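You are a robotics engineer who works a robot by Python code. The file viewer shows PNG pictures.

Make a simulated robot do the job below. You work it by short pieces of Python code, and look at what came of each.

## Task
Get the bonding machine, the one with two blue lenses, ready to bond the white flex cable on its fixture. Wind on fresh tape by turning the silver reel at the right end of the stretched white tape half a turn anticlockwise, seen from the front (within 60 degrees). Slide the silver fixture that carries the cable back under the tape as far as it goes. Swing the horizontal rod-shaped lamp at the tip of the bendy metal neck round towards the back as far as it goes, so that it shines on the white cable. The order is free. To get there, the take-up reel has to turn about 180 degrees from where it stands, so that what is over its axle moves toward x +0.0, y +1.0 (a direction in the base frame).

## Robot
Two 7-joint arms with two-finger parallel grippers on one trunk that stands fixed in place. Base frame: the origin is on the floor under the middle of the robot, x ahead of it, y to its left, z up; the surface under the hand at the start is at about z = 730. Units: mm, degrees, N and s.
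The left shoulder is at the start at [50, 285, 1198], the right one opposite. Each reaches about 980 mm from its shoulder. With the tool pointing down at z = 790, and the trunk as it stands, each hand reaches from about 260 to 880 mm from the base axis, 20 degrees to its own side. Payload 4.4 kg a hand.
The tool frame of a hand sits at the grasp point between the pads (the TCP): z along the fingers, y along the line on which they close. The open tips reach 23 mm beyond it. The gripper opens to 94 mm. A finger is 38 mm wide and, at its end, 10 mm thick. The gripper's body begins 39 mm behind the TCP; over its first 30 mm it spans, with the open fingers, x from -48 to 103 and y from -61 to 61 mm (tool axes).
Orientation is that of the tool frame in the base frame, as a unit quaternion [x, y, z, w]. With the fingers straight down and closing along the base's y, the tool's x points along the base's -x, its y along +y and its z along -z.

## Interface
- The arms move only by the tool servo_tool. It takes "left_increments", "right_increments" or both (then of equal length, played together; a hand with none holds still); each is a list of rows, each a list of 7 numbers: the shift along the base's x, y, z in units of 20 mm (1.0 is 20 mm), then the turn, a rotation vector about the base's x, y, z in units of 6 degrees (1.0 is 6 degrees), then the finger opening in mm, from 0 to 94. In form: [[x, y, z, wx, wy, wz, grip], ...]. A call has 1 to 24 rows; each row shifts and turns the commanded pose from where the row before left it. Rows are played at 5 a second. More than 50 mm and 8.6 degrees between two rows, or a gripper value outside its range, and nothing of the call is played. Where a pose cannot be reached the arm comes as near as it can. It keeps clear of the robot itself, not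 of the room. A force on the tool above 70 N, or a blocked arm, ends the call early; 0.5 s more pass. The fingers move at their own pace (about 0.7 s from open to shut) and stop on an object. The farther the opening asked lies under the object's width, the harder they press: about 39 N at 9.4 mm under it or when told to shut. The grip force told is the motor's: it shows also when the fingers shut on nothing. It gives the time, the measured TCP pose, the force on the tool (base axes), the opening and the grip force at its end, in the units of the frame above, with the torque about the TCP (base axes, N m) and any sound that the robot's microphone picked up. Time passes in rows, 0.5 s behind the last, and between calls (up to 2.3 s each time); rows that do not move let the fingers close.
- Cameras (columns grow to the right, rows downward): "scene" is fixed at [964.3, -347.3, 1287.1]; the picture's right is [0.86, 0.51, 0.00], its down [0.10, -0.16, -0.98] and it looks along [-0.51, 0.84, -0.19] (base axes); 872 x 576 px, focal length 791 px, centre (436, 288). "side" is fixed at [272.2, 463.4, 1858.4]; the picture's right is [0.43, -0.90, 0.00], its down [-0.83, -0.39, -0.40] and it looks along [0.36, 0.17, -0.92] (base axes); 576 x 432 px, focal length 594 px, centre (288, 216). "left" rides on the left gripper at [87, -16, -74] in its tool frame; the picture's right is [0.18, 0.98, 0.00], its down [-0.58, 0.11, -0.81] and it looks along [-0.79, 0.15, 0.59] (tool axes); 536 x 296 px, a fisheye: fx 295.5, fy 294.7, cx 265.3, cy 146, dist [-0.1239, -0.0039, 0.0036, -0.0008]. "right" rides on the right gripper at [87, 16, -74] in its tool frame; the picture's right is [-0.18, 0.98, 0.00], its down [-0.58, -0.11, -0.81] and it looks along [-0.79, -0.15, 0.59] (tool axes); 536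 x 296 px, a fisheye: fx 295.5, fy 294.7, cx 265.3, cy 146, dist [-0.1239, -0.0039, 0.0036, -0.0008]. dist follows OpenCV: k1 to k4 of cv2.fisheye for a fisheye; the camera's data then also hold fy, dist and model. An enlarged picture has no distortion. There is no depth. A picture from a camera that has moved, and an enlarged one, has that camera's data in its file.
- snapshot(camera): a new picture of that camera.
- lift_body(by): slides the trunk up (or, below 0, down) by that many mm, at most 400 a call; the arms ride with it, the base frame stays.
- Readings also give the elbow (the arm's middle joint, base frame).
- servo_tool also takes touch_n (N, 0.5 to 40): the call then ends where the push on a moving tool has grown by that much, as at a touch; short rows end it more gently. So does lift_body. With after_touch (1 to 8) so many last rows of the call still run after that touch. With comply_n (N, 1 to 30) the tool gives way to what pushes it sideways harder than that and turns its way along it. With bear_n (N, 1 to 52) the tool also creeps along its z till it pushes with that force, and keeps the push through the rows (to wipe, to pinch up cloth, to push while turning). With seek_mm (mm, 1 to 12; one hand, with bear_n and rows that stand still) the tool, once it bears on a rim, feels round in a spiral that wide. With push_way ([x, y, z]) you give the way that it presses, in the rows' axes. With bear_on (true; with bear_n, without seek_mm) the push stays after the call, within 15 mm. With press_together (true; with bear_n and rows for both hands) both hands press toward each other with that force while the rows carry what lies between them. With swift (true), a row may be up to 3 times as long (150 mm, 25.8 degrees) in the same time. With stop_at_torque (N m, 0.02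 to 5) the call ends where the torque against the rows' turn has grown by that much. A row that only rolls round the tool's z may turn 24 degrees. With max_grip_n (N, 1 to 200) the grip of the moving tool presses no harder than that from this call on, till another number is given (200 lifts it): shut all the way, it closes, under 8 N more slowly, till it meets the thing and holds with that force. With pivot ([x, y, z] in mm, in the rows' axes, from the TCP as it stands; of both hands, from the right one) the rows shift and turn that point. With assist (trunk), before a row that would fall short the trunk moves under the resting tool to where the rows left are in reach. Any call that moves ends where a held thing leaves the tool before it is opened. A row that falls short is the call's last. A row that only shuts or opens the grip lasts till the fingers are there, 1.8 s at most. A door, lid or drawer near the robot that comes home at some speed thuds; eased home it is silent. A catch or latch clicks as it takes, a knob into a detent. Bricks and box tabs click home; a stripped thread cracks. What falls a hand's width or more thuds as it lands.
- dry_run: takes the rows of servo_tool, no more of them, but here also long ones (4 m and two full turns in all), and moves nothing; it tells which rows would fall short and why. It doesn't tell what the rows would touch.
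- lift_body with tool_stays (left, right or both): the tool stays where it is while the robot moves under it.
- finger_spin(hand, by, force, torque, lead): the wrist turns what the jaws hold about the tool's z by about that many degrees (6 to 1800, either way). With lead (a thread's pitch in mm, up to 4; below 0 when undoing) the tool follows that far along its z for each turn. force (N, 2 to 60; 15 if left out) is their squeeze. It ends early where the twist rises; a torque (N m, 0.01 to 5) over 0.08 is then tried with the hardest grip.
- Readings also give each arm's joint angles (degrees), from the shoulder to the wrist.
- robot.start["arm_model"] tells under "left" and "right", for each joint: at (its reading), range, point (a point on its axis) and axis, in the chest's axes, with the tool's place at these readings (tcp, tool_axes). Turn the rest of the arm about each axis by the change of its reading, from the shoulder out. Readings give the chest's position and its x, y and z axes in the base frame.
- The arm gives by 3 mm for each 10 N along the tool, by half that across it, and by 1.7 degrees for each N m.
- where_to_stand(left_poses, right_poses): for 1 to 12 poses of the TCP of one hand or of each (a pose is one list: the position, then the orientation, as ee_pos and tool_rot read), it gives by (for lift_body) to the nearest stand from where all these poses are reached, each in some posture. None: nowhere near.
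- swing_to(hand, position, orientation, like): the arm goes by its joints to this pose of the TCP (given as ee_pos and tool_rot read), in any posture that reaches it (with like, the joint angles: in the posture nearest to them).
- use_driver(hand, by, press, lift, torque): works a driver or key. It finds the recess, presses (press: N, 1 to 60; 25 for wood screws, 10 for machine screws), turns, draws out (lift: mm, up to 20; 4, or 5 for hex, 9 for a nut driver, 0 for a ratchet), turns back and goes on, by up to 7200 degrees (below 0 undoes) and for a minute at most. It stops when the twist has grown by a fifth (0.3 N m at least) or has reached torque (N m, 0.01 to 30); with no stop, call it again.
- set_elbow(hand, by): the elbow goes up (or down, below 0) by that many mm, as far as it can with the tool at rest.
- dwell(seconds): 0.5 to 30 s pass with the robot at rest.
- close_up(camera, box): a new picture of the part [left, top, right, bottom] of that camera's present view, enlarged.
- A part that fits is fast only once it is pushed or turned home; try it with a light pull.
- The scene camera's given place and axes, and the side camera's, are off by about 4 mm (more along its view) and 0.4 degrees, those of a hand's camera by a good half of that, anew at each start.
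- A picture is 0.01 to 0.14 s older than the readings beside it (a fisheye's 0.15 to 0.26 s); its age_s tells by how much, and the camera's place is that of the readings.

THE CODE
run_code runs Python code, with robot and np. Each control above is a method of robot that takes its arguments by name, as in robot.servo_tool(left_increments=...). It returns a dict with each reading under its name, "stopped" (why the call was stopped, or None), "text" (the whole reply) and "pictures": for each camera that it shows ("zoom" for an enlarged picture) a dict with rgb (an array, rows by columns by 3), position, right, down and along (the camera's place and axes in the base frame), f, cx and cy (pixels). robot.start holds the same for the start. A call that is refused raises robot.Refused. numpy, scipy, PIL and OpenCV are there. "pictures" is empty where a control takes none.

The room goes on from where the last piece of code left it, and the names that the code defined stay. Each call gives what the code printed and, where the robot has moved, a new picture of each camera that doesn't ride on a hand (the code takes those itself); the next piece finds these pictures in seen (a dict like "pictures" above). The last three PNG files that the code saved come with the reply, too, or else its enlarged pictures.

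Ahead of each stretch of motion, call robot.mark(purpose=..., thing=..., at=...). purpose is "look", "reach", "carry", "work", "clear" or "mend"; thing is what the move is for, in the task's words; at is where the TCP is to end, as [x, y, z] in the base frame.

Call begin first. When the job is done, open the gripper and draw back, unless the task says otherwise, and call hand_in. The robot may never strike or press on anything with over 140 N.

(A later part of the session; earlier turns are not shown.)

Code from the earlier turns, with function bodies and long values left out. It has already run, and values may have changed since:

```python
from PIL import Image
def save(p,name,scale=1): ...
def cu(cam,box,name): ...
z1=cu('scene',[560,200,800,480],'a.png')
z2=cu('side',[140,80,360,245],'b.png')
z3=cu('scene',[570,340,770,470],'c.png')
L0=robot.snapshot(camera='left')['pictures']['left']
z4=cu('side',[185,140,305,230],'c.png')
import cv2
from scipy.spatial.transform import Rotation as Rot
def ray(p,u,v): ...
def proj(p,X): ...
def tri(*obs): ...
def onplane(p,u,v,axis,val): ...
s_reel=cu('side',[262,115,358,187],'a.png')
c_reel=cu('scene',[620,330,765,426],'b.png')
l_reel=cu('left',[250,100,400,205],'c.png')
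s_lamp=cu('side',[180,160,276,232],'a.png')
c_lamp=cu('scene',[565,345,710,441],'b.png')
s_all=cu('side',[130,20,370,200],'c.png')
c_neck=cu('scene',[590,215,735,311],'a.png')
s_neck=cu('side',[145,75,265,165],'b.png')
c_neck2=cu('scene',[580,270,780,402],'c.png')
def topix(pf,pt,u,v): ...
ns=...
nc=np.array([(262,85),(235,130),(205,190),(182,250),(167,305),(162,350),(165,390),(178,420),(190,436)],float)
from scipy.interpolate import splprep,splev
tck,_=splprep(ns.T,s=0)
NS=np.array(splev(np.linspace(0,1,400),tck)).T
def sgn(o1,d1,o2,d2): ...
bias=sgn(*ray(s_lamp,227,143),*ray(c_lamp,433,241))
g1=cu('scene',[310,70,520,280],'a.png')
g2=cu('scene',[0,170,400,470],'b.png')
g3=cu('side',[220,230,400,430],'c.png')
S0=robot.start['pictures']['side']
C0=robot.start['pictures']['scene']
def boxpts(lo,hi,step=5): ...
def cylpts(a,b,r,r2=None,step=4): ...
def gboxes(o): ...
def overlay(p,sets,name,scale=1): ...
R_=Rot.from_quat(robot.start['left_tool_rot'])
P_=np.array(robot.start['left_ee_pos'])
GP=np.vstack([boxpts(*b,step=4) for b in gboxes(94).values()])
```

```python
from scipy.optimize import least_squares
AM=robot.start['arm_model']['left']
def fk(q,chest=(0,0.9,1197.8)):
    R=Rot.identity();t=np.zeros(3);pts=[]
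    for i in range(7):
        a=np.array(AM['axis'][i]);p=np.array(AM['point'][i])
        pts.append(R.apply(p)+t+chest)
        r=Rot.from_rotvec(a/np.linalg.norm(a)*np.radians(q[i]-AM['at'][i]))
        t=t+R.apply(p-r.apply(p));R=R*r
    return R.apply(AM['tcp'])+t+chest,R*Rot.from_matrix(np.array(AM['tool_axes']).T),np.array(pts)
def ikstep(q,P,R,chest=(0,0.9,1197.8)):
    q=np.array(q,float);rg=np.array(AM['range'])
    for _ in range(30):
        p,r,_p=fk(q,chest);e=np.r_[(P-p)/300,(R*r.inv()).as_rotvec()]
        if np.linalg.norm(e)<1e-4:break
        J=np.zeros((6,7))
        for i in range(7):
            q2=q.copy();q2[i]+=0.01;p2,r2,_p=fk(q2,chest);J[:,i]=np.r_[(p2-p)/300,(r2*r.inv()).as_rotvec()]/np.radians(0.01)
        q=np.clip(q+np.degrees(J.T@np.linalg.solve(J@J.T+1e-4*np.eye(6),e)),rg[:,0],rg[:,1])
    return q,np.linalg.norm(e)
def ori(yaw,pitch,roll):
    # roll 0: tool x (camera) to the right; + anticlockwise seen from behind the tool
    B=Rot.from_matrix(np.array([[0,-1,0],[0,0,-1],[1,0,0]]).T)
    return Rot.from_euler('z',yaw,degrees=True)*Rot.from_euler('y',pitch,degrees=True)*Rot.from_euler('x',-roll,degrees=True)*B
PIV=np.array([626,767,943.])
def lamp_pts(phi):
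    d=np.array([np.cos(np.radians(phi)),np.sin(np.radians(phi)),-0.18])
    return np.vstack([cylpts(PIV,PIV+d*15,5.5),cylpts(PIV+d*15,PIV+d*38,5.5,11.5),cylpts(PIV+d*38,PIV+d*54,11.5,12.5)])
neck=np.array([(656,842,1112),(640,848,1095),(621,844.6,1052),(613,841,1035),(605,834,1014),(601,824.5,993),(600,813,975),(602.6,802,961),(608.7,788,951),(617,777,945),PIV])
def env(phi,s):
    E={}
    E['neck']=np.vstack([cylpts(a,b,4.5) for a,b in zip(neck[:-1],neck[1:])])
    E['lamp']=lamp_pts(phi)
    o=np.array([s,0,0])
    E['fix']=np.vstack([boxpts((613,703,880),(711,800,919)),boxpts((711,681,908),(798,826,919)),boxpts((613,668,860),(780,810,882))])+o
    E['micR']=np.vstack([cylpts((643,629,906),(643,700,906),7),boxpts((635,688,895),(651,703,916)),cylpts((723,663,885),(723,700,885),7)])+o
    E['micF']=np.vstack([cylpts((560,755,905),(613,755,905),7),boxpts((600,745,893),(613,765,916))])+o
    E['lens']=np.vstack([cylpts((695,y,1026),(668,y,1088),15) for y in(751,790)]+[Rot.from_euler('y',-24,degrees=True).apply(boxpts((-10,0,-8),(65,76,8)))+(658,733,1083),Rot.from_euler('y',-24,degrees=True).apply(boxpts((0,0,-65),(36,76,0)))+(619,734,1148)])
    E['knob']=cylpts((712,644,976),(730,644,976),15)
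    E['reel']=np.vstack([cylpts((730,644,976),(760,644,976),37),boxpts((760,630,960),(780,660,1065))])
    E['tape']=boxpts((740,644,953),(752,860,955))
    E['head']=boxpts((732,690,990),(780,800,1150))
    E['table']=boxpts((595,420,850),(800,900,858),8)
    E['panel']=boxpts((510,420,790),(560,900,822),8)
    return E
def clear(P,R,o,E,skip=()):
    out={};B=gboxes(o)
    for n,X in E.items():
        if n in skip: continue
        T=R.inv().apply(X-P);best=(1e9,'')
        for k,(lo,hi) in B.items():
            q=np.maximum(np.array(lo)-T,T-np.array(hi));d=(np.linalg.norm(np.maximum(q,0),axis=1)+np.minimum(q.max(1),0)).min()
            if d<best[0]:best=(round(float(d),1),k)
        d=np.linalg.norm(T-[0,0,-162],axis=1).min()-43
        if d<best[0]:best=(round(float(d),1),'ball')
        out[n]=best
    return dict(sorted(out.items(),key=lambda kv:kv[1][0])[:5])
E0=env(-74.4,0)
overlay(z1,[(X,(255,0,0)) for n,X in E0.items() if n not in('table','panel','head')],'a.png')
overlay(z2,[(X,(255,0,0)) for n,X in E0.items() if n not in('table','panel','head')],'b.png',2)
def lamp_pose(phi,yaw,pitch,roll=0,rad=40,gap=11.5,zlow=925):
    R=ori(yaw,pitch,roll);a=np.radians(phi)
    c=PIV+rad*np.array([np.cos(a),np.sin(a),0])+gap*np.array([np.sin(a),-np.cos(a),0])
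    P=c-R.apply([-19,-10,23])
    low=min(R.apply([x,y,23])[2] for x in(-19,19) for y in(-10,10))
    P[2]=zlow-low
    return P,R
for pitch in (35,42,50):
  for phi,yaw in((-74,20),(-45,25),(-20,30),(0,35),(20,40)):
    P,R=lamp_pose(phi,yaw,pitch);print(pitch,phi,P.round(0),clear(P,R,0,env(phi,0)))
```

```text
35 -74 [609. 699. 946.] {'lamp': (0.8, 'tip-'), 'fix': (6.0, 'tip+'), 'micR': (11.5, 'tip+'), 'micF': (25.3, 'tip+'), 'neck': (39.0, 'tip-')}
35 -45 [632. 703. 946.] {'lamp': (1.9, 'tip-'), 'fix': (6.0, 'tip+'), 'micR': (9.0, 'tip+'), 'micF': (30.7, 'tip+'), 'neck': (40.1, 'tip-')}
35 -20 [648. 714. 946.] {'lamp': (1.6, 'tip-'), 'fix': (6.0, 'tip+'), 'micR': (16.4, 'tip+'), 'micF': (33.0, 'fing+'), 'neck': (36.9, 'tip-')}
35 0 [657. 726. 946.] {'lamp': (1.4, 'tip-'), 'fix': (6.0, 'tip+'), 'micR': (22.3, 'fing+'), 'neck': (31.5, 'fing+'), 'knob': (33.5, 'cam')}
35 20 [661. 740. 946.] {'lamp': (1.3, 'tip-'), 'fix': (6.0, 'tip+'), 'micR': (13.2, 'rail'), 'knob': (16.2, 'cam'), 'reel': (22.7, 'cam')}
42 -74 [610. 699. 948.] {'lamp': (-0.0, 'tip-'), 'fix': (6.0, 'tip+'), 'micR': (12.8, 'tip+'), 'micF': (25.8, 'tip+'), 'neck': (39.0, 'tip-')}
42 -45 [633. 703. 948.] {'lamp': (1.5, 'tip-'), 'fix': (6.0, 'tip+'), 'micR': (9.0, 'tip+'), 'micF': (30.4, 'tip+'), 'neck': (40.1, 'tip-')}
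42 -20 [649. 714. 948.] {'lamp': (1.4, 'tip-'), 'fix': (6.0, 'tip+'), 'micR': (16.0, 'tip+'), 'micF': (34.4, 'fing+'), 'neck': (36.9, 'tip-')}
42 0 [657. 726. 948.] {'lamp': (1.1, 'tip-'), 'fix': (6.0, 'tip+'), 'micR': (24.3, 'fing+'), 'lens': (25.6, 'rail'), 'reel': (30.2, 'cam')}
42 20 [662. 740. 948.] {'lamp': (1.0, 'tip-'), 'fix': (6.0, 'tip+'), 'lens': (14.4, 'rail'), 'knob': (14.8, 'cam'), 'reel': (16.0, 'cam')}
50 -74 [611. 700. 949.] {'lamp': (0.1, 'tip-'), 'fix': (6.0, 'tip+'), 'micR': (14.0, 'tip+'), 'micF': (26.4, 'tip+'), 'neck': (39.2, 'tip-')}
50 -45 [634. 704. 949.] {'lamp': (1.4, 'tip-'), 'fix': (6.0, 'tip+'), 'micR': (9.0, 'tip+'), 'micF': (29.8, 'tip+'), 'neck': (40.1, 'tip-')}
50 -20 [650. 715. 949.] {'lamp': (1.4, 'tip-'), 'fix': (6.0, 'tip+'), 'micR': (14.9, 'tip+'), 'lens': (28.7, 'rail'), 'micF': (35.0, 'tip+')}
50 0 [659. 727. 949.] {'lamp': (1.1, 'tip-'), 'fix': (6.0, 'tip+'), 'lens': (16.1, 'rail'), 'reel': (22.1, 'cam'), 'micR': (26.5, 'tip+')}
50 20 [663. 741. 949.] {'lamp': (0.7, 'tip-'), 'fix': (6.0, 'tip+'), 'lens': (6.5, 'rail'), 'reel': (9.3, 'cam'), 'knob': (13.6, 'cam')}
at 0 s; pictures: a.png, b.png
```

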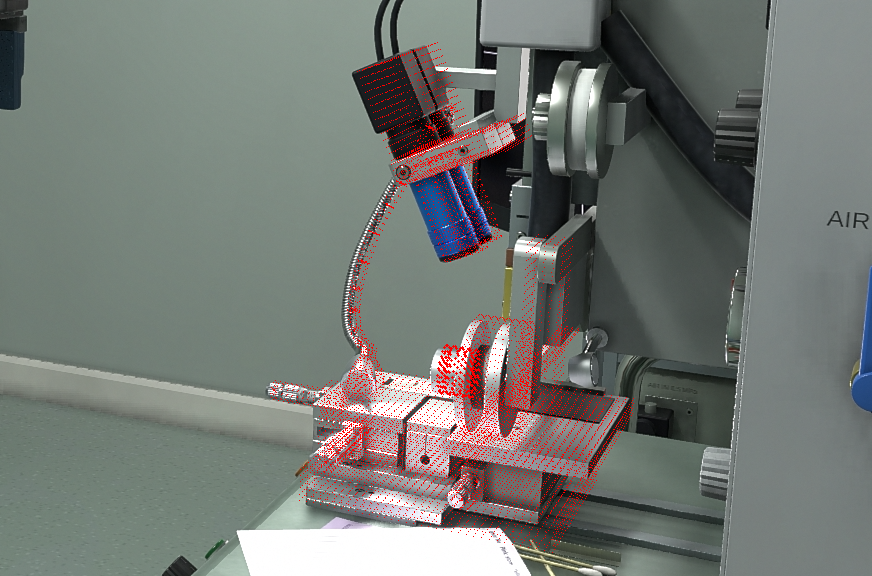

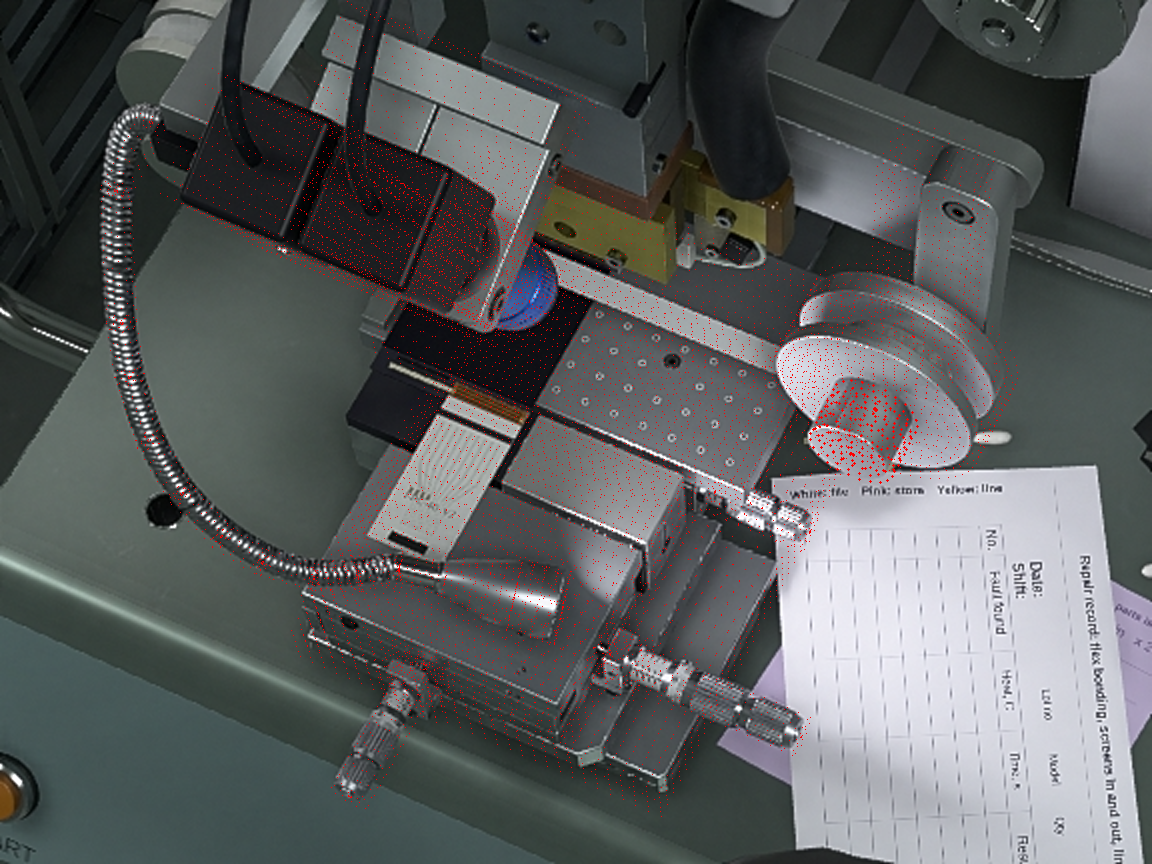

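```python
def rows_between(P0,R0,P1,R1,g,n=None,mm=30,deg=7.5,g0=None):
    d=np.array(P1,float)-P0;w=np.degrees((R1*R0.inv()).as_rotvec())
    if n is None:n=max(1,int(np.ceil(max(np.linalg.norm(d)/mm,np.linalg.norm(w)/deg))))
    return [[*map(float,d/n/20),*map(float,w/n/6),float(g if g0 is None else g0+(g-g0)*(i+1)/n)] for i in range(n)]
Pc=np.array(robot.start['left_ee_pos']);Rc=Rot.from_quat(robot.start['left_tool_rot'])
def fix_pose(x,y=714,z=904,yaw=0,pitch=35):
    R=ori(yaw,pitch,0);return np.array([x,y,z])-R.apply([0,-10,23]),R
W=[(Pc,Rc),(np.array([578,688,958.]),ori(20,38,0)),lamp_pose(-74,20,38),lamp_pose(0,35,38),(np.array([575,712,947.]),ori(5,38,0)),fix_pose(605,z=910),fix_pose(656,z=910),
   (np.array([630,670,976.]),ori(0,10,-15)),(np.array([704,644,976.]),ori(0,0,-35)),(np.array([704,644,976.]),ori(0,0,55)),(np.array([704,644,976.]),ori(0,0,145)),(np.array([600,644,976.]),ori(0,0,145))]
q=np.array(robot.start['left_joint angles']);rows=[]
for (P0,R0),(P1,R1) in zip(W[:-1],W[1:]):
    rr=rows_between(P0,R0,P1,R1,0);rows+=rows_between(P0,R0,P1,R1,0,n=1)
    P,R=P0.copy(),R0
    for r in rr:
        P=P+np.array(r[:3])*20;R=Rot.from_rotvec(np.radians(np.array(r[3:6])*6))*R;q,e=ikstep(q,P,R)
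    print(len(rr),P.round(0),q.round(0),round(e,4),fk(q)[2][3].round(0))
print(robot.dry_run(left_increments=rows)['text'])
for x in(605,656,670): print(x,clear(*fix_pose(x,z=910),0,env(0,max(0,x-613))))
for ro in range(-45,160,20): print(ro,clear(np.array([704,644,976.]),ori(0,0,ro),55,env(0,41),skip=('knob','reel')))
```

```text
16 [578. 688. 958.] [  6.  43.  20.  99.  32. -65. 101.] 0.0 [ 98. 575. 896.]
2 [610. 699. 947.] [ 11.  43.  16.  93.  31. -62. 100.] 0.0 [126. 574. 901.]
2 [657. 726. 947.] [ 22.  39.  11.  83.  15. -64. 112.] 0.0 [191. 553. 906.]
4 [575. 712. 947.] [  2.  48.  21.  93.  53. -58.  82.] 0.0 [ 79. 603. 924.]
2 [580. 714. 915.] [  2.  46.  21.  89.  60. -53.  71.] 0.0 [ 77. 595. 914.]
2 [631. 714. 915.] [ 12.  46.  13.  81.  58. -52.  70.] 0.0 [127. 593. 921.]
4 [630. 670. 976.] [  5.  42.  18.  91.  65. -31.  51.] 0.0001 [ 98. 572. 893.]
3 [704. 644. 976.] [ 16.  44.   2.  81.  77. -13.  21.] 0.0 [152. 579. 914.]
12 [704. 644. 976.] [ 20.  27.  21.  81.  69. -31.  97.] 0.0 [197. 481. 855.]
13 [704. 644. 976.] [ 32.  10.  43.  81.  56. -50. 172.] 0.0007 [278. 369. 854.]
4 [600. 644. 976.] [ 27.   3.  54.  97.  55. -64. 172.] 0.0003 [251. 321. 830.]
every row is in reach
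605 {'fix': (8.0, 'tip-'), 'micF': (12.0, 'tip+'), 'micR': (30.1, 'tip-'), 'table': (35.6, 'tip+'), 'lamp': (46.7, 'tip-')}
656 {'fix': (0.4, 'tip-'), 'micF': (12.0, 'tip+'), 'neck': (16.8, 'bbox'), 'micR': (22.1, 'tip-'), 'lamp': (22.6, 'bbox')}
670 {'fix': (0.4, 'tip-'), 'neck': (8.0, 'bbox'), 'lamp': (10.4, 'bbox'), 'micF': (12.0, 'tip+'), 'micR': (22.1, 'tip-')}
-45 {'tape': (13.0, 'tip+'), 'micR': (18.4, 'rail'), 'head': (24.4, 'tip+'), 'fix': (29.0, 'rail'), 'table': (40.9, 'cam')}
-25 {'tape': (13.0, 'tip+'), 'micR': (15.8, 'rail'), 'fix': (24.4, 'rail'), 'head': (35.7, 'tip+'), 'micF': (57.7, 'body')}
-5 {'tape': (13.3, 'tip+'), 'micR': (17.9, 'rail'), 'fix': (27.6, 'body'), 'head': (29.9, 'tip-'), 'lens': (60.7, 'bbox')}
15 {'tape': (14.0, 'tip+'), 'micR': (16.3, 'rail'), 'head': (18.8, 'tip-'), 'fix': (32.2, 'bbox'), 'table': (59.3, 'body')}
35 {'head': (10.3, 'tip-'), 'tape': (15.6, 'tip+'), 'micR': (16.6, 'rail'), 'fix': (33.0, 'bbox'), 'lens': (53.1, 'rail')}
55 {'head': (9.6, 'tip-'), 'tape': (19.3, 'tip+'), 'micR': (24.8, 'carr+'), 'fix': (32.5, 'bbox'), 'lens': (56.0, 'rail')}
75 {'head': (11.7, 'tip-'), 'tape': (16.4, 'tip-'), 'micR': (24.1, 'bbox'), 'fix': (33.0, 'bbox'), 'lens': (55.1, 'rail')}
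95 {'head': (8.7, 'tip-'), 'tape': (13.0, 'tip-'), 'micR': (25.0, 'bbox'), 'fix': (26.3, 'body'), 'lens': (47.6, 'cam')}
115 {'tape': (13.0, 'tip-'), 'head': (14.0, 'tip-'), 'lens': (18.5, 'cam'), 'micR': (20.8, 'rail'), 'fix': (24.8, 'rail')}
135 {'tape': (13.0, 'tip-'), 'micR': (18.4, 'rail'), 'lens': (23.0, 'cam'), 'head': (24.4, 'tip-'), 'fix': (29.0, 'rail')}
155 {'tape': (13.0, 'tip-'), 'micR': (15.8, 'rail'), 'fix': (24.4, 'rail'), 'head': (35.7, 'tip-'), 'lens': (37.0, 'cam')}
at 0 s; pictures: scene, side
```

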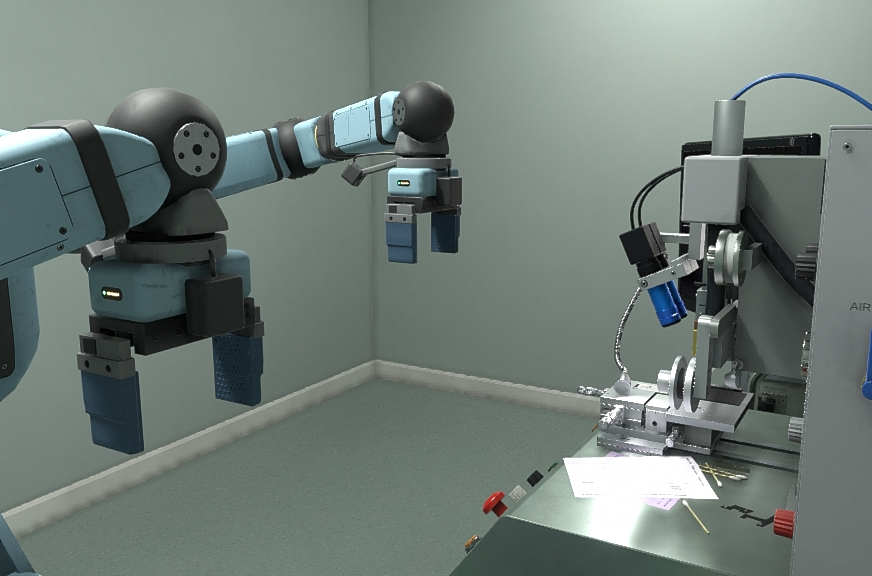

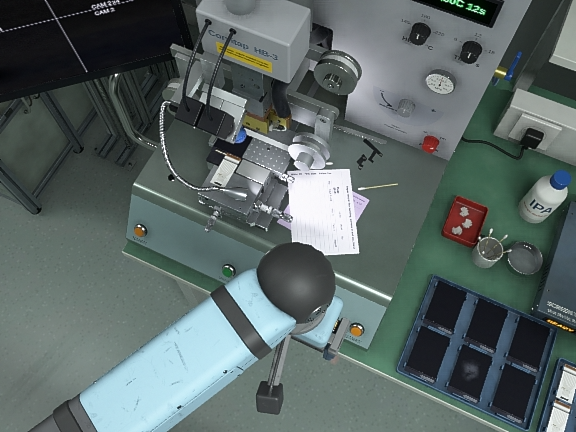

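```python
class St: pass
st=St();st.P=Pc.copy();st.R=Rc;st.last=robot.start
def show(r):
    st.last=r
    print('stopped:',r['stopped'],'| t',r['time'])
    for k in r:
        if k.startswith('left') or 'sound' in k or k=='chest position': print('  ',k,r[k])
    known=[l for l in r['text'].split('\n') if not l.startswith(('left','right','time','chest','trunk'))]
    print('  ',known)
def meas(r=None):
    r=r or st.last
    return np.array(r['left_ee_pos']),Rot.from_quat(r['left_tool_rot'])
def ease_rows(P0,R0,P1,R1,g,n):
    d=np.array(P1,float)-P0;w=np.degrees((R1*R0.inv()).as_rotvec())
    v=np.ones(n)
    if n>=6: v[0]=v[-1]=0.35;v[1]=v[-2]=0.75
    v/=v.sum()
    return [[*map(float,d*a/20),*map(float,w*a/6),float(g)] for a in v]
P1=np.array([585,690,950.]);R1=ori(20,38,0)
rows=ease_rows(st.P,st.R,P1,R1,0,18)
for t in np.linspace(0.5,1,6):
    print(clear(st.P+(P1-st.P)*t,Rot.from_rotvec((R1*st.R.inv()).as_rotvec()*t)*st.R,0,E0))
robot.mark(purpose='reach',thing='rod-shaped lamp',at=P1.tolist())
r=robot.servo_tool(left_increments=rows);show(r);st.P,st.R=P1,R1
L1=robot.snapshot(camera='left')['pictures']['left'];save(L1,'a.png',2)
s1=cu('side',[170,130,330,250],'b.png')
c1=cu('scene',[540,330,720,450],'c.png')
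```

```text
{'lens': (140.5, 'bbox'), 'fix': (164.0, 'tip+'), 'lamp': (166.0, 'tip+'), 'micR': (166.7, 'tip-'), 'micF': (176.6, 'tip+')}
{'lens': (130.1, 'bbox'), 'fix': (134.2, 'tip+'), 'lamp': (136.7, 'tip+'), 'micR': (142.3, 'tip-'), 'micF': (147.6, 'tip+')}
{'fix': (104.7, 'tip+'), 'lamp': (107.0, 'tip-'), 'micR': (116.7, 'tip-'), 'micF': (119.4, 'tip+'), 'lens': (120.7, 'body')}
{'fix': (75.9, 'tip+'), 'lamp': (77.4, 'tip-'), 'micR': (90.0, 'tip-'), 'micF': (92.5, 'tip+'), 'neck': (105.8, 'tip-')}
{'fix': (48.2, 'tip+'), 'lamp': (50.0, 'tip-'), 'micR': (63.5, 'tip-'), 'micF': (63.8, 'tip+'), 'neck': (77.6, 'tip-')}
{'fix': (20.3, 'tip+'), 'lamp': (25.5, 'tip-'), 'micR': (34.4, 'tip-'), 'micF': (36.5, 'tip+'), 'neck': (52.6, 'tip-')}
stopped: None | t 4.1
   left_ee_pos [584.9, 690.7, 951.2]
   left_tool_rot [0.738, -0.515, 0.249, -0.359]
   left_contact_force [-0.1, 0.0, -0.2]
   left_torque [0.01, 0.02, -0.03]
   left_opening 0.2
   left_grip_force 29.3
   left_joint angles [7.1, 41.3, 19.8, 97.7, 31.1, -64.7, 99.7]
   left_elbow [108.3, 566.6, 891.0]
   left joints allow a turn about the tool's z of [320.0, -220.0]
   chest position [-0.0, 0.9, 1197.3]
   []
b.png (432, 576, 3) {'position': array([ 272.2,  463.4, 1858.4]), 'right': array([ 0.4272, -0.9042,  0.    ]), 'down': array([-0.829 , -0.3917, -0.3992]), 'along': array([ 0.3609,  0.1705, -0.9169]), 'f': 2136.4, 'cx': 424.8, 'cy': 309.6, 'age_s': 0.043}
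c.png (576, 872, 3) {'position': array([ 964.3, -347.3, 1287.1]), 'right': array([0.8572, 0.5149, 0.    ]), 'down': array([ 0.0986, -0.1641, -0.9815]), 'along': array([-0.5054,  0.8414, -0.1915]), 'f': 3798.1, 'cx': -495.2, 'cy': -201.6, 'age_s': 0.092}
at 4 s; pictures: scene, side, a.png, b.png, c.png
```

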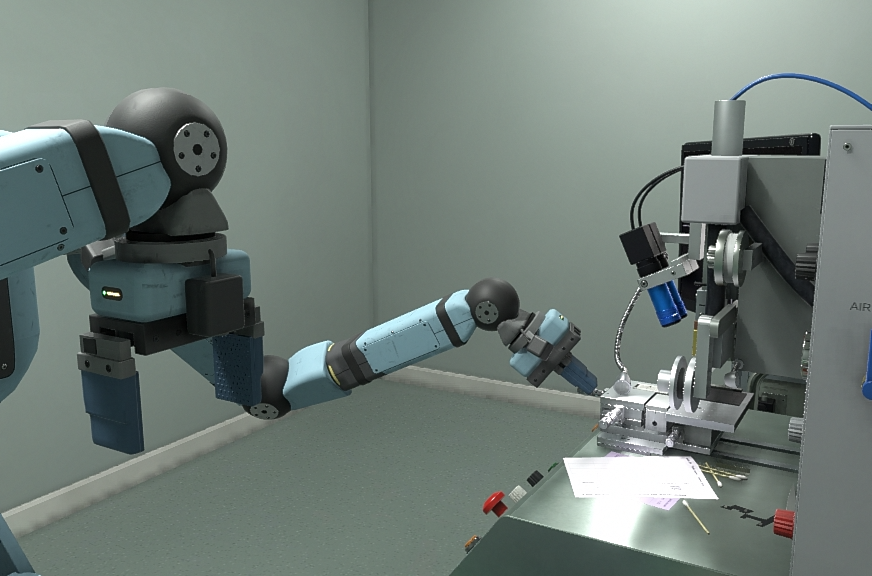

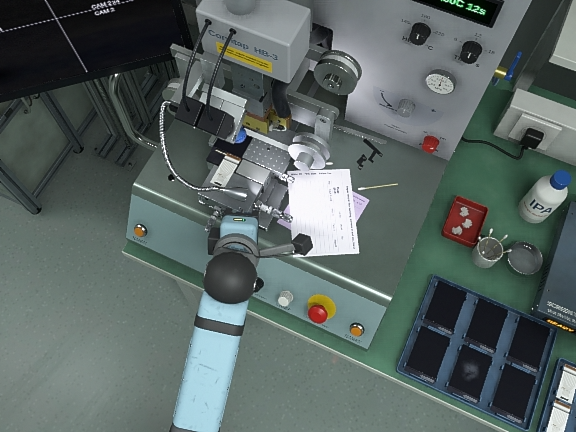

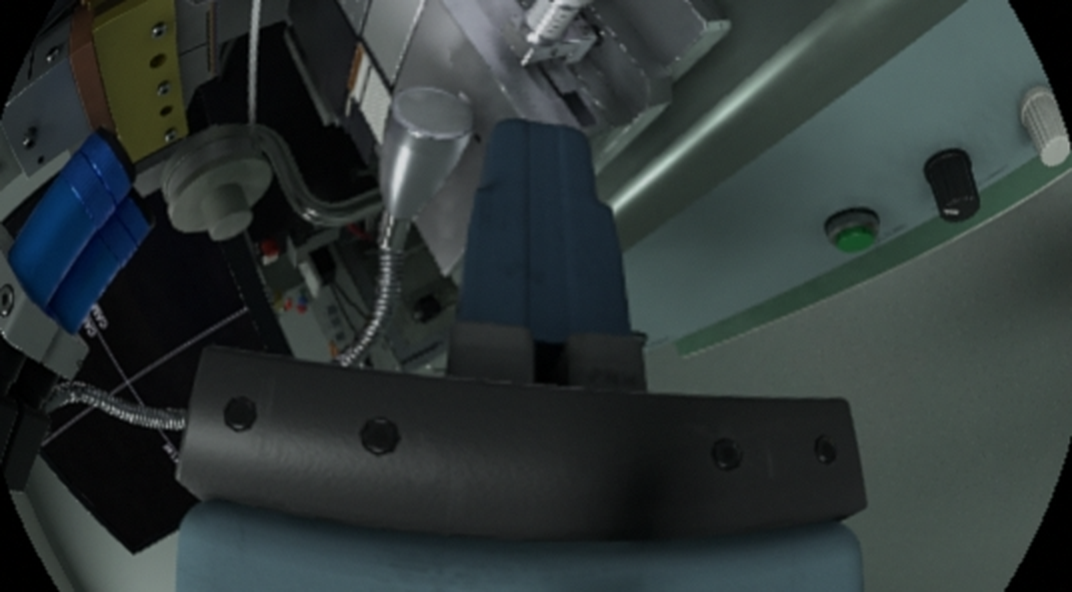

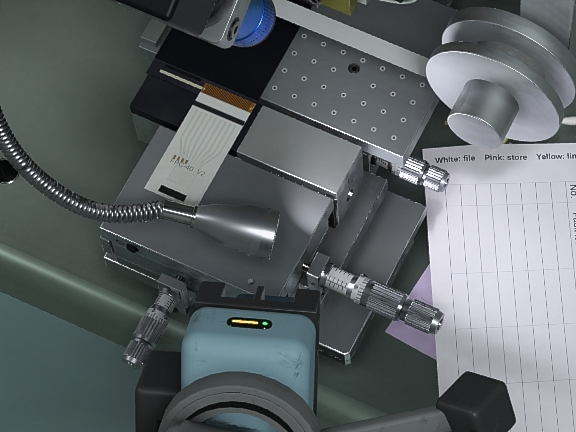

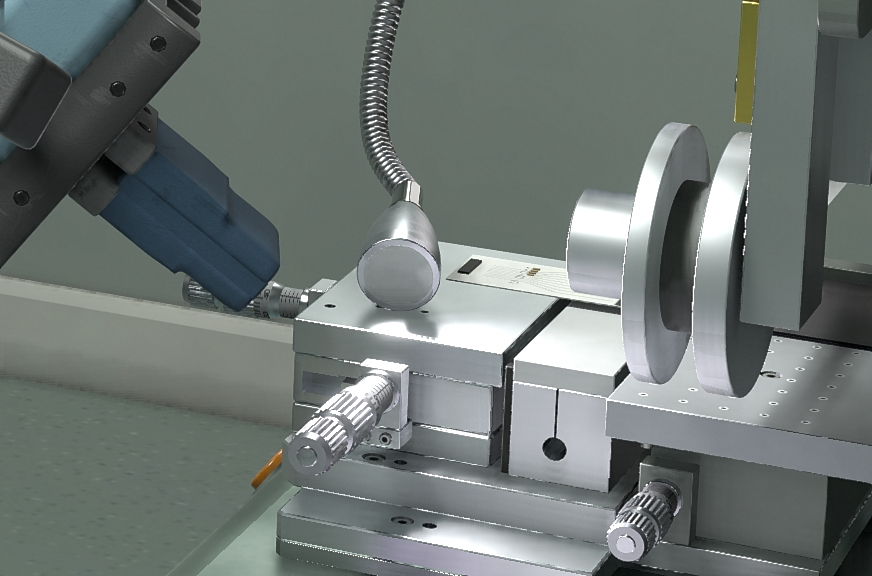

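```python
l1=cu('left',[160,0,320,160],'a.png')
P,R=meas()
tipc=np.array([[x,y,23] for x in(-19,19) for y in(-10,0,10)])
print('tip in c1',proj(c1,R.apply(tipc)+P).round(0).tolist())
print('tip in l1',proj(l1,R.apply(tipc)+P).round(0).tolist())
print('lamp face',tri((s_lamp,399,210),(L1,434/2,112/2)),tri((c_lamp,343,254),(L1,434/2,112/2),(s_lamp,399,210)))
print('collar start',tri((s_lamp,214,169),(L1,392/2,252/2)))
fx=np.vstack([np.linspace((613,703,919),(675,703,919),30),np.linspace((613,703,919),(613,800,919),30),np.linspace((613,800,919),(675,800,919),30),np.linspace((675,703,919),(675,800,919),30)])
overlay(l1,[(fx,(255,0,0)),(R.apply(tipc)+P,(0,255,0)),(lamp_pts(-74.4),(255,255,0))],'b.png',2)
```

```text
a.png (536, 536, 3) {'position': array([ 569.4,  591.2, 1008.5]), 'right': array([-0.507 , -0.382 , -0.7727]), 'down': array([-0.8586,  0.3026,  0.4139]), 'along': array([ 0.0758,  0.8732, -0.4814]), 'f': 813.1, 'cx': 358.7, 'cy': 494.7, 'age_s': 0.23}
tip in c1 [[290.0, 215.0], [268.0, 238.0], [246.0, 262.0], [292.0, 253.0], [269.0, 278.0], [246.0, 302.0]]
tip in l1 [[274.0, 407.0], [330.0, 414.0], [385.0, 421.0], [302.0, 223.0], [372.0, 235.0], [441.0, 246.0]]
lamp face (array([637.7, 716.7, 936.9]), [2.3, 2.3]) (array([637.3, 716.5, 934.7]), [3.4, 2.4, 3.4])
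collar start (array([620.5, 766.3, 949.3]), [3.4, 3.4])
at 4 s; pictures: a.png, b.png
```

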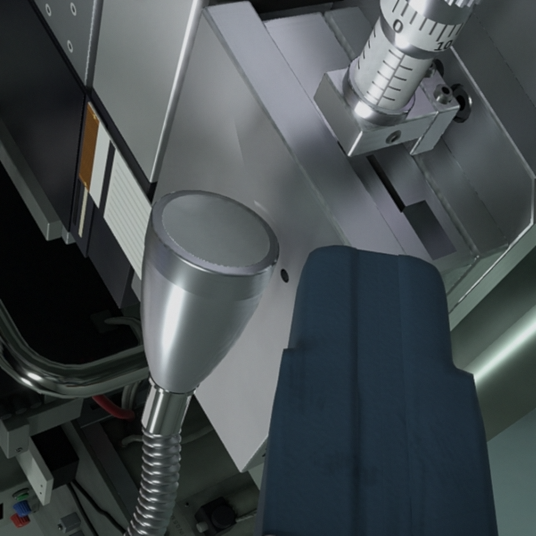

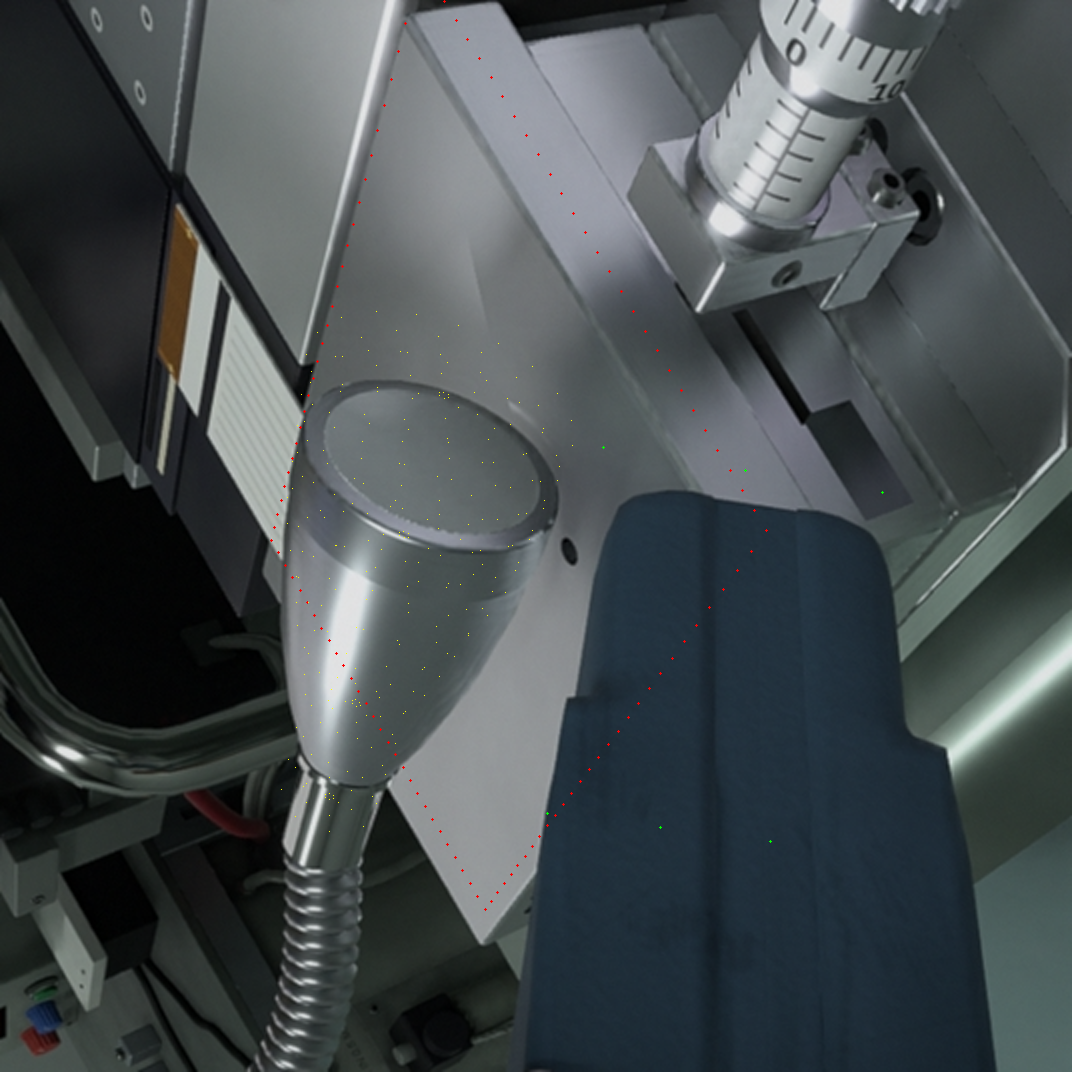

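```python
Pl1,Rl1=meas()
for p in (z1,z3,c_reel,c_lamp,c_neck,c_neck2,g1,g2,c1,C0): p['cam']='scene'
for p in (z2,z4,s_reel,s_lamp,s_all,s_neck,g3,s1,S0): p['cam']='side'
for p in (L0,l_reel): p['cam']='left';p['R']=Rc
for p in (L1,l1): p['cam']='left';p['R']=Rl1
CI={'scene':0,'side':1,'left':2}
def corr(p,x):
    i=CI[p['cam']];t=x[6*i:6*i+3];w=np.radians(x[6*i+3:6*i+6])
    if p['cam']=='left': t=p['R'].apply(t);w=p['R'].apply(w)
    r=Rot.from_rotvec(w);q=dict(p);q['position']=np.array(p['position'])+t
    for k in('right','down','along'):q[k]=r.apply(np.array(p[k]))
    return q
OBS={'A':[(s_lamp,359,290),(c_lamp,259,292)],'B':[(c_lamp,377,299),(l1,284.5,275.5)],
'FL':[(s_lamp,107,200),(l1,242,471)],'BR':[(s_lamp,494,153),(c_lamp,474,351),(l1,205,9)],
'FR':[(s_lamp,400,327),(c_lamp,214,309)],
'lampface':[(s_lamp,399,210),(c_lamp,343,254),(l1,216,232)],'F':[(s_lamp,461,292),(l1,394,137)],
'G1':[(z4,269,91),(l1,89,103)],'G2':[(z4,202,63),(l1,79,177)],
'H':[(s_reel,38,204),(l_reel,283,268),(c_reel,479,469)],'knob':[(s_reel,239,307),(l_reel,170,306),(c_reel,241,300)],
'mic1':[(z4,513,381),(l_reel,172,105),(z3,143,375)],'mic2':[(z4,523,195),(l_reel,186,184),(z3,433,455)],
'K':[(s_neck,432,301),(c_neck,325,412),(L1,3,150)],'K2':[(s_neck,486,175),(c_neck,499,350)],'green':[(S0,228,271),(L0,356,25),(L1,427,119)],
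'collar':[(s_lamp,214,169),(l1,161,432),(c_lamp,357,149)],'chip':[(s_lamp,227,143),(c_lamp,433,241)],
'paper':[(s_reel,524,324),(C0,718,499),(l_reel,24,216)]}
KN=[(g1,461,113,Pc+Rc.apply([0,0,-162])),(g3,259,114,Pc+Rc.apply([0,0,-162])),(c1,261,284,Pl1+Rl1.apply([19,0,22])),(l1,378,251,Pl1+Rl1.apply([18,0,22]))]
def ba():
    names=list(OBS);x0=np.r_[np.zeros(18),np.concatenate([tri(*OBS[n])[0] for n in names])]
    def res(x):
        r=[x[:18]/np.array([3,3,3,.3,.3,.3]*2+[1.6,1.6,1.6,.2,.2,.2])];cache={}
        def cc(p):
            if id(p) not in cache: cache[id(p)]=corr(p,x)
            return cache[id(p)]
        for j,n in enumerate(names):
            for p,u,v in OBS[n]: r.append((proj(cc(p),x[18+3*j:21+3*j])[0]-(u,v))/(2 if p['f']>800 else 1.2))
        for p,u,v,X in KN: r.append((proj(cc(p),X)[0]-(u,v))/(5 if p is l1 else 3))
        return np.concatenate(r)
    s=least_squares(res,x0,loss='soft_l1')
    print(s.x[:18].reshape(3,6).round(2),np.abs(s.fun).max().round(1),np.sqrt((s.fun**2).mean()).round(2))
    for j,n in enumerate(names):print(n,s.x[18+3*j:21+3*j].round(1))
    print(s.fun[-2*len(KN):].round(1))
    return s.x[:18]
XC=ba()
```

```text
[[ 0.87  4.45 -0.1   0.03  0.15  0.01]
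 [-1.84  0.71 -1.01 -0.02  0.09 -0.05]
 [ 1.1  -0.14  0.82 -0.26  0.1  -0.07]] 7.4 0.96
A [615.1 719.2 920.8]
B [636.6 742.8 914.2]
FL [609.6 798.8 920.3]
BR [671.8 703.6 920.8]
FR [609.7 703.2 920.3]
lampface [636.5 716.2 935.4]
F [633.2 695.9 905.5]
G1 [701.9 761.  922.1]
G2 [701.8 789.1 922.2]
H [742.4 726.3 919.8]
knob [707.8 644.9 976.5]
mic1 [639.5 630.8 907.1]
mic2 [719.5 664.3 885.8]
K [ 655.4  734.4 1083.5]
K2 [ 694.5  733.8 1101.6]
green [536.8 713.7 793.8]
collar [622.  767.6 945.1]
chip [640.3 775.4 922.1]
paper [799.3 585.3 858.9]
[ 0.2  1.9 -0.3 -0.4  0.3  0.2 -2.3  1. ]
at 4 s; pictures: none, as the robot has not moved
```

```python
del OBS['B'];XC=ba()
PIV=np.array([622.5,767.6,945.])
def lp(phi):
    yaw=np.interp(phi,[-74,-45,-20,0,20],[20,25,30,35,40])
    return lamp_pose(phi,yaw,38,zlow=926)
def path_rows(poses,g,mm=30):
    rows=[];P,R=st.P,st.R
    for P2,R2 in poses:
        rows+=rows_between(P,R,P2,R2,g,mm=mm);P,R=P2,R2
    return rows
poses=[lp(p) for p in (-76,-69,-62,-55)]
rows=path_rows(poses,0,mm=5.2);print(len(rows),[p[0].round(1) for p in poses])
robot.mark(purpose='work',thing='rod-shaped lamp',at=poses[-1][0].tolist())
r=robot.servo_tool(left_increments=rows,touch_n=8);show(r)
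st.P,st.R=poses[-1] if not r['stopped'] else meas()
l2=cu('left',[150,20,330,200],'a.png')
s2=cu('side',[170,130,330,250],'b.png')
c2=cu('scene',[540,330,720,450],'c.png')
```

```text
[[ 0.71  4.52 -0.47  0.06  0.15  0.01]
 [-1.9   0.63 -0.82 -0.01  0.09 -0.03]
 [ 1.07  0.03  0.81 -0.25  0.1  -0.09]] 3.7 0.61
A [615.1 719.4 920.8]
FL [609.6 799.2 920. ]
BR [671.8 703.8 920.7]
FR [609.7 703.5 920.3]
lampface [636.5 716.4 935.2]
F [633.3 696.2 905. ]
G1 [702.  761.3 921.8]
G2 [701.9 789.5 921.9]
H [742.4 726.6 919.8]
knob [707.8 645.1 976.6]
mic1 [639.5 631.  907.2]
mic2 [719.5 664.6 885.9]
K [ 655.4  734.7 1083.5]
K2 [ 694.5  734.  1101.7]
green [536.7 713.7 793.7]
collar [621.9 767.9 945. ]
chip [640.2 775.6 922.1]
paper [799.3 585.5 858.9]
[ 0.2  1.9 -0.2 -0.4  0.1  0.3 -2.5  0.9]
11 [array([604.7, 699.8, 948. ]), array([610.2, 699.7, 948. ]), array([615.8, 700.2, 948. ]), array([621.2, 701.2, 948. ])]
stopped: None | t 6.7
   left_ee_pos [619.7, 703.2, 949.5]
   left_tool_rot [0.75, -0.494, 0.241, -0.367]
   left_contact_force [-1.1, -0.3, -0.4]
   left_torque [0.02, -0.05, 0.02]
   left_opening 0.2
   left_grip_force 29.5
   left_joint angles [13.9, 40.5, 15.9, 91.4, 26.8, -63.7, 101.1]
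   left_elbow [142.7, 563.1, 893.6]
   left joints allow a turn about the tool's z of [320.0, -220.0]
   chest position [-0.1, 0.9, 1197.3]
   []
a.png (536, 536, 3) {'position': array([ 608.9,  604.1, 1006.5]), 'right': array([-0.482 , -0.4058, -0.7765]), 'down': array([-0.8756,  0.2568,  0.4092]), 'along': array([ 0.0335,  0.8771, -0.4791]), 'f': 750.9, 'cx': 351.0, 'cy': 384.8, 'age_s': 0.207}
b.png (432, 576, 3) {'position': array([ 272.2,  463.4, 1858.4]), 'right': array([ 0.4272, -0.9042,  0.    ]), 'down': array([-0.829 , -0.3917, -0.3992]), 'along': array([ 0.3609,  0.1705, -0.9169]), 'f': 2136.4, 'cx': 424.8, 'cy': 309.6, 'age_s': 0.054}
c.png (576, 872, 3) {'position': array([ 964.3, -347.3, 1287.1]), 'right': array([0.8572, 0.5149, 0.    ]), 'down': array([ 0.0986, -0.1641, -0.9815]), 'along': array([-0.5054,  0.8414, -0.1915]), 'f': 3798.1, 'cx': -495.2, 'cy': -201.6, 'age_s': 0.036}
at 7 s; pictures: scene, side, a.png, b.png, c.png
```

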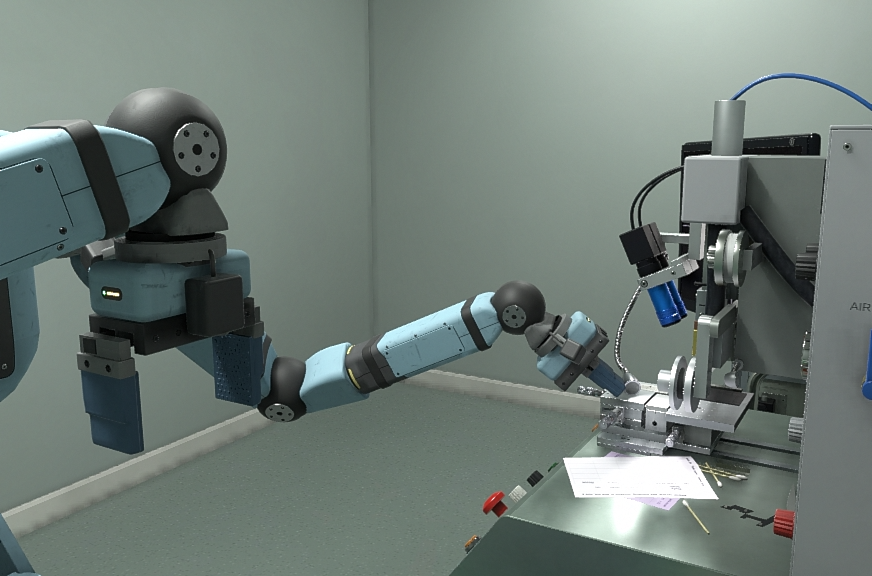

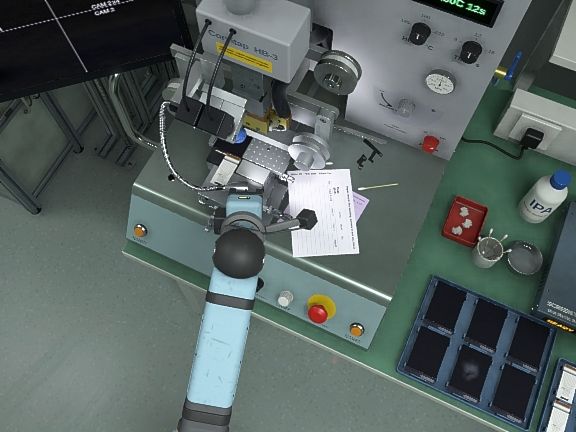

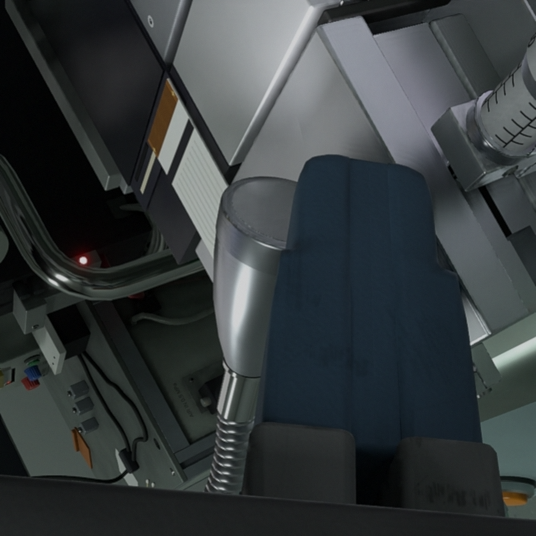

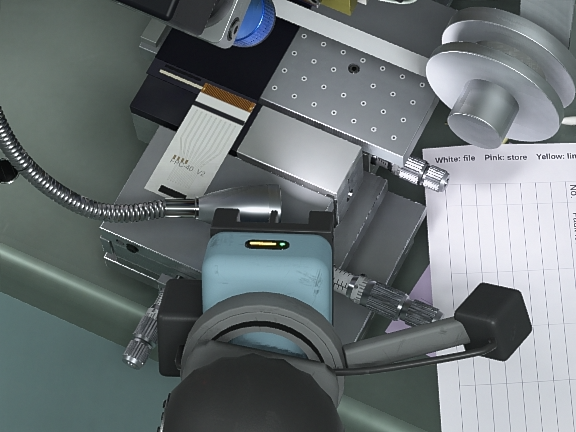

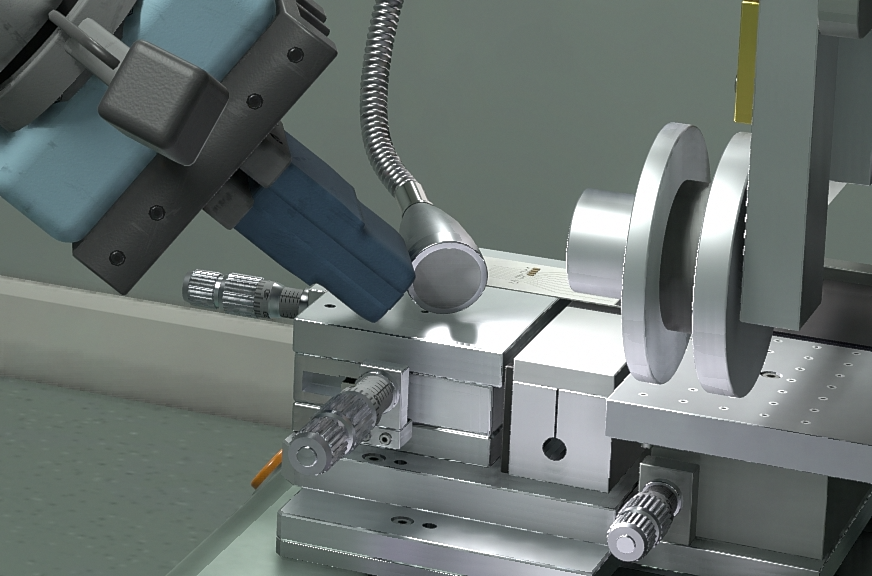

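```python
cc2=corr(dict(c2,cam='scene'),XC)
X=onplane(cc2,447,278,2,935.2);print('face now',X,np.degrees(np.arctan2(*(X-PIV)[[1,0]])))
phis=np.arange(-51,12,4)
poses=[lp(p) for p in phis]
rows=path_rows(poses,0,mm=5.2);print(len(rows))
robot.mark(purpose='work',thing='rod-shaped lamp',at=poses[-1][0].tolist())
r=robot.servo_tool(left_increments=rows,touch_n=4);show(r)
st.P,st.R=poses[-1] if not r['stopped'] else meas()
l3=cu('left',[150,20,330,200],'a.png')
s3=cu('side',[170,130,330,250],'b.png')
c3=cu('scene',[540,330,720,450],'c.png')
```

```text
face now [650.  719.8 935.2] -60.08758766145594
16
stopped: None | t 10.3
   left_ee_pos [657.1, 732.8, 948.4]
   left_tool_rot [0.806, -0.398, 0.193, -0.394]
   left_contact_force [-0.6, -4.0, -1.1]
   left_torque [-0.08, -0.02, -0.03]
   left_opening 0.2
   left_grip_force 28.8
   left_joint angles [23.3, 37.7, 12.1, 82.4, 11.6, -65.3, 112.1]
   left_elbow [200.6, 544.2, 902.8]
   left joints allow a turn about the tool's z of [330.0, -210.0]
   chest position [0.1, 0.5, 1197.8]
   []
a.png (536, 536, 3) {'position': array([ 669.2,  634.3, 1006.2]), 'right': array([-0.3685, -0.5133, -0.7751]), 'down': array([-0.9105,  0.0314,  0.4122]), 'along': array([-0.1873,  0.8576, -0.4789]), 'f': 750.9, 'cx': 351.0, 'cy': 384.8, 'age_s': 0.222}
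b.png (432, 576, 3) {'position': array([ 272.2,  463.4, 1858.4]), 'right': array([ 0.4272, -0.9042,  0.    ]), 'down': array([-0.829 , -0.3917, -0.3992]), 'along': array([ 0.3609,  0.1705, -0.9169]), 'f': 2136.4, 'cx': 424.8, 'cy': 309.6, 'age_s': 0.068}
c.png (576, 872, 3) {'position': array([ 964.3, -347.3, 1287.1]), 'right': array([0.8572, 0.5149, 0.    ]), 'down': array([ 0.0986, -0.1641, -0.9815]), 'along': array([-0.5054,  0.8414, -0.1915]), 'f': 3798.1, 'cx': -495.2, 'cy': -201.6, 'age_s': 0.051}
at 10 s; pictures: scene, side, a.png, b.png, c.png
```

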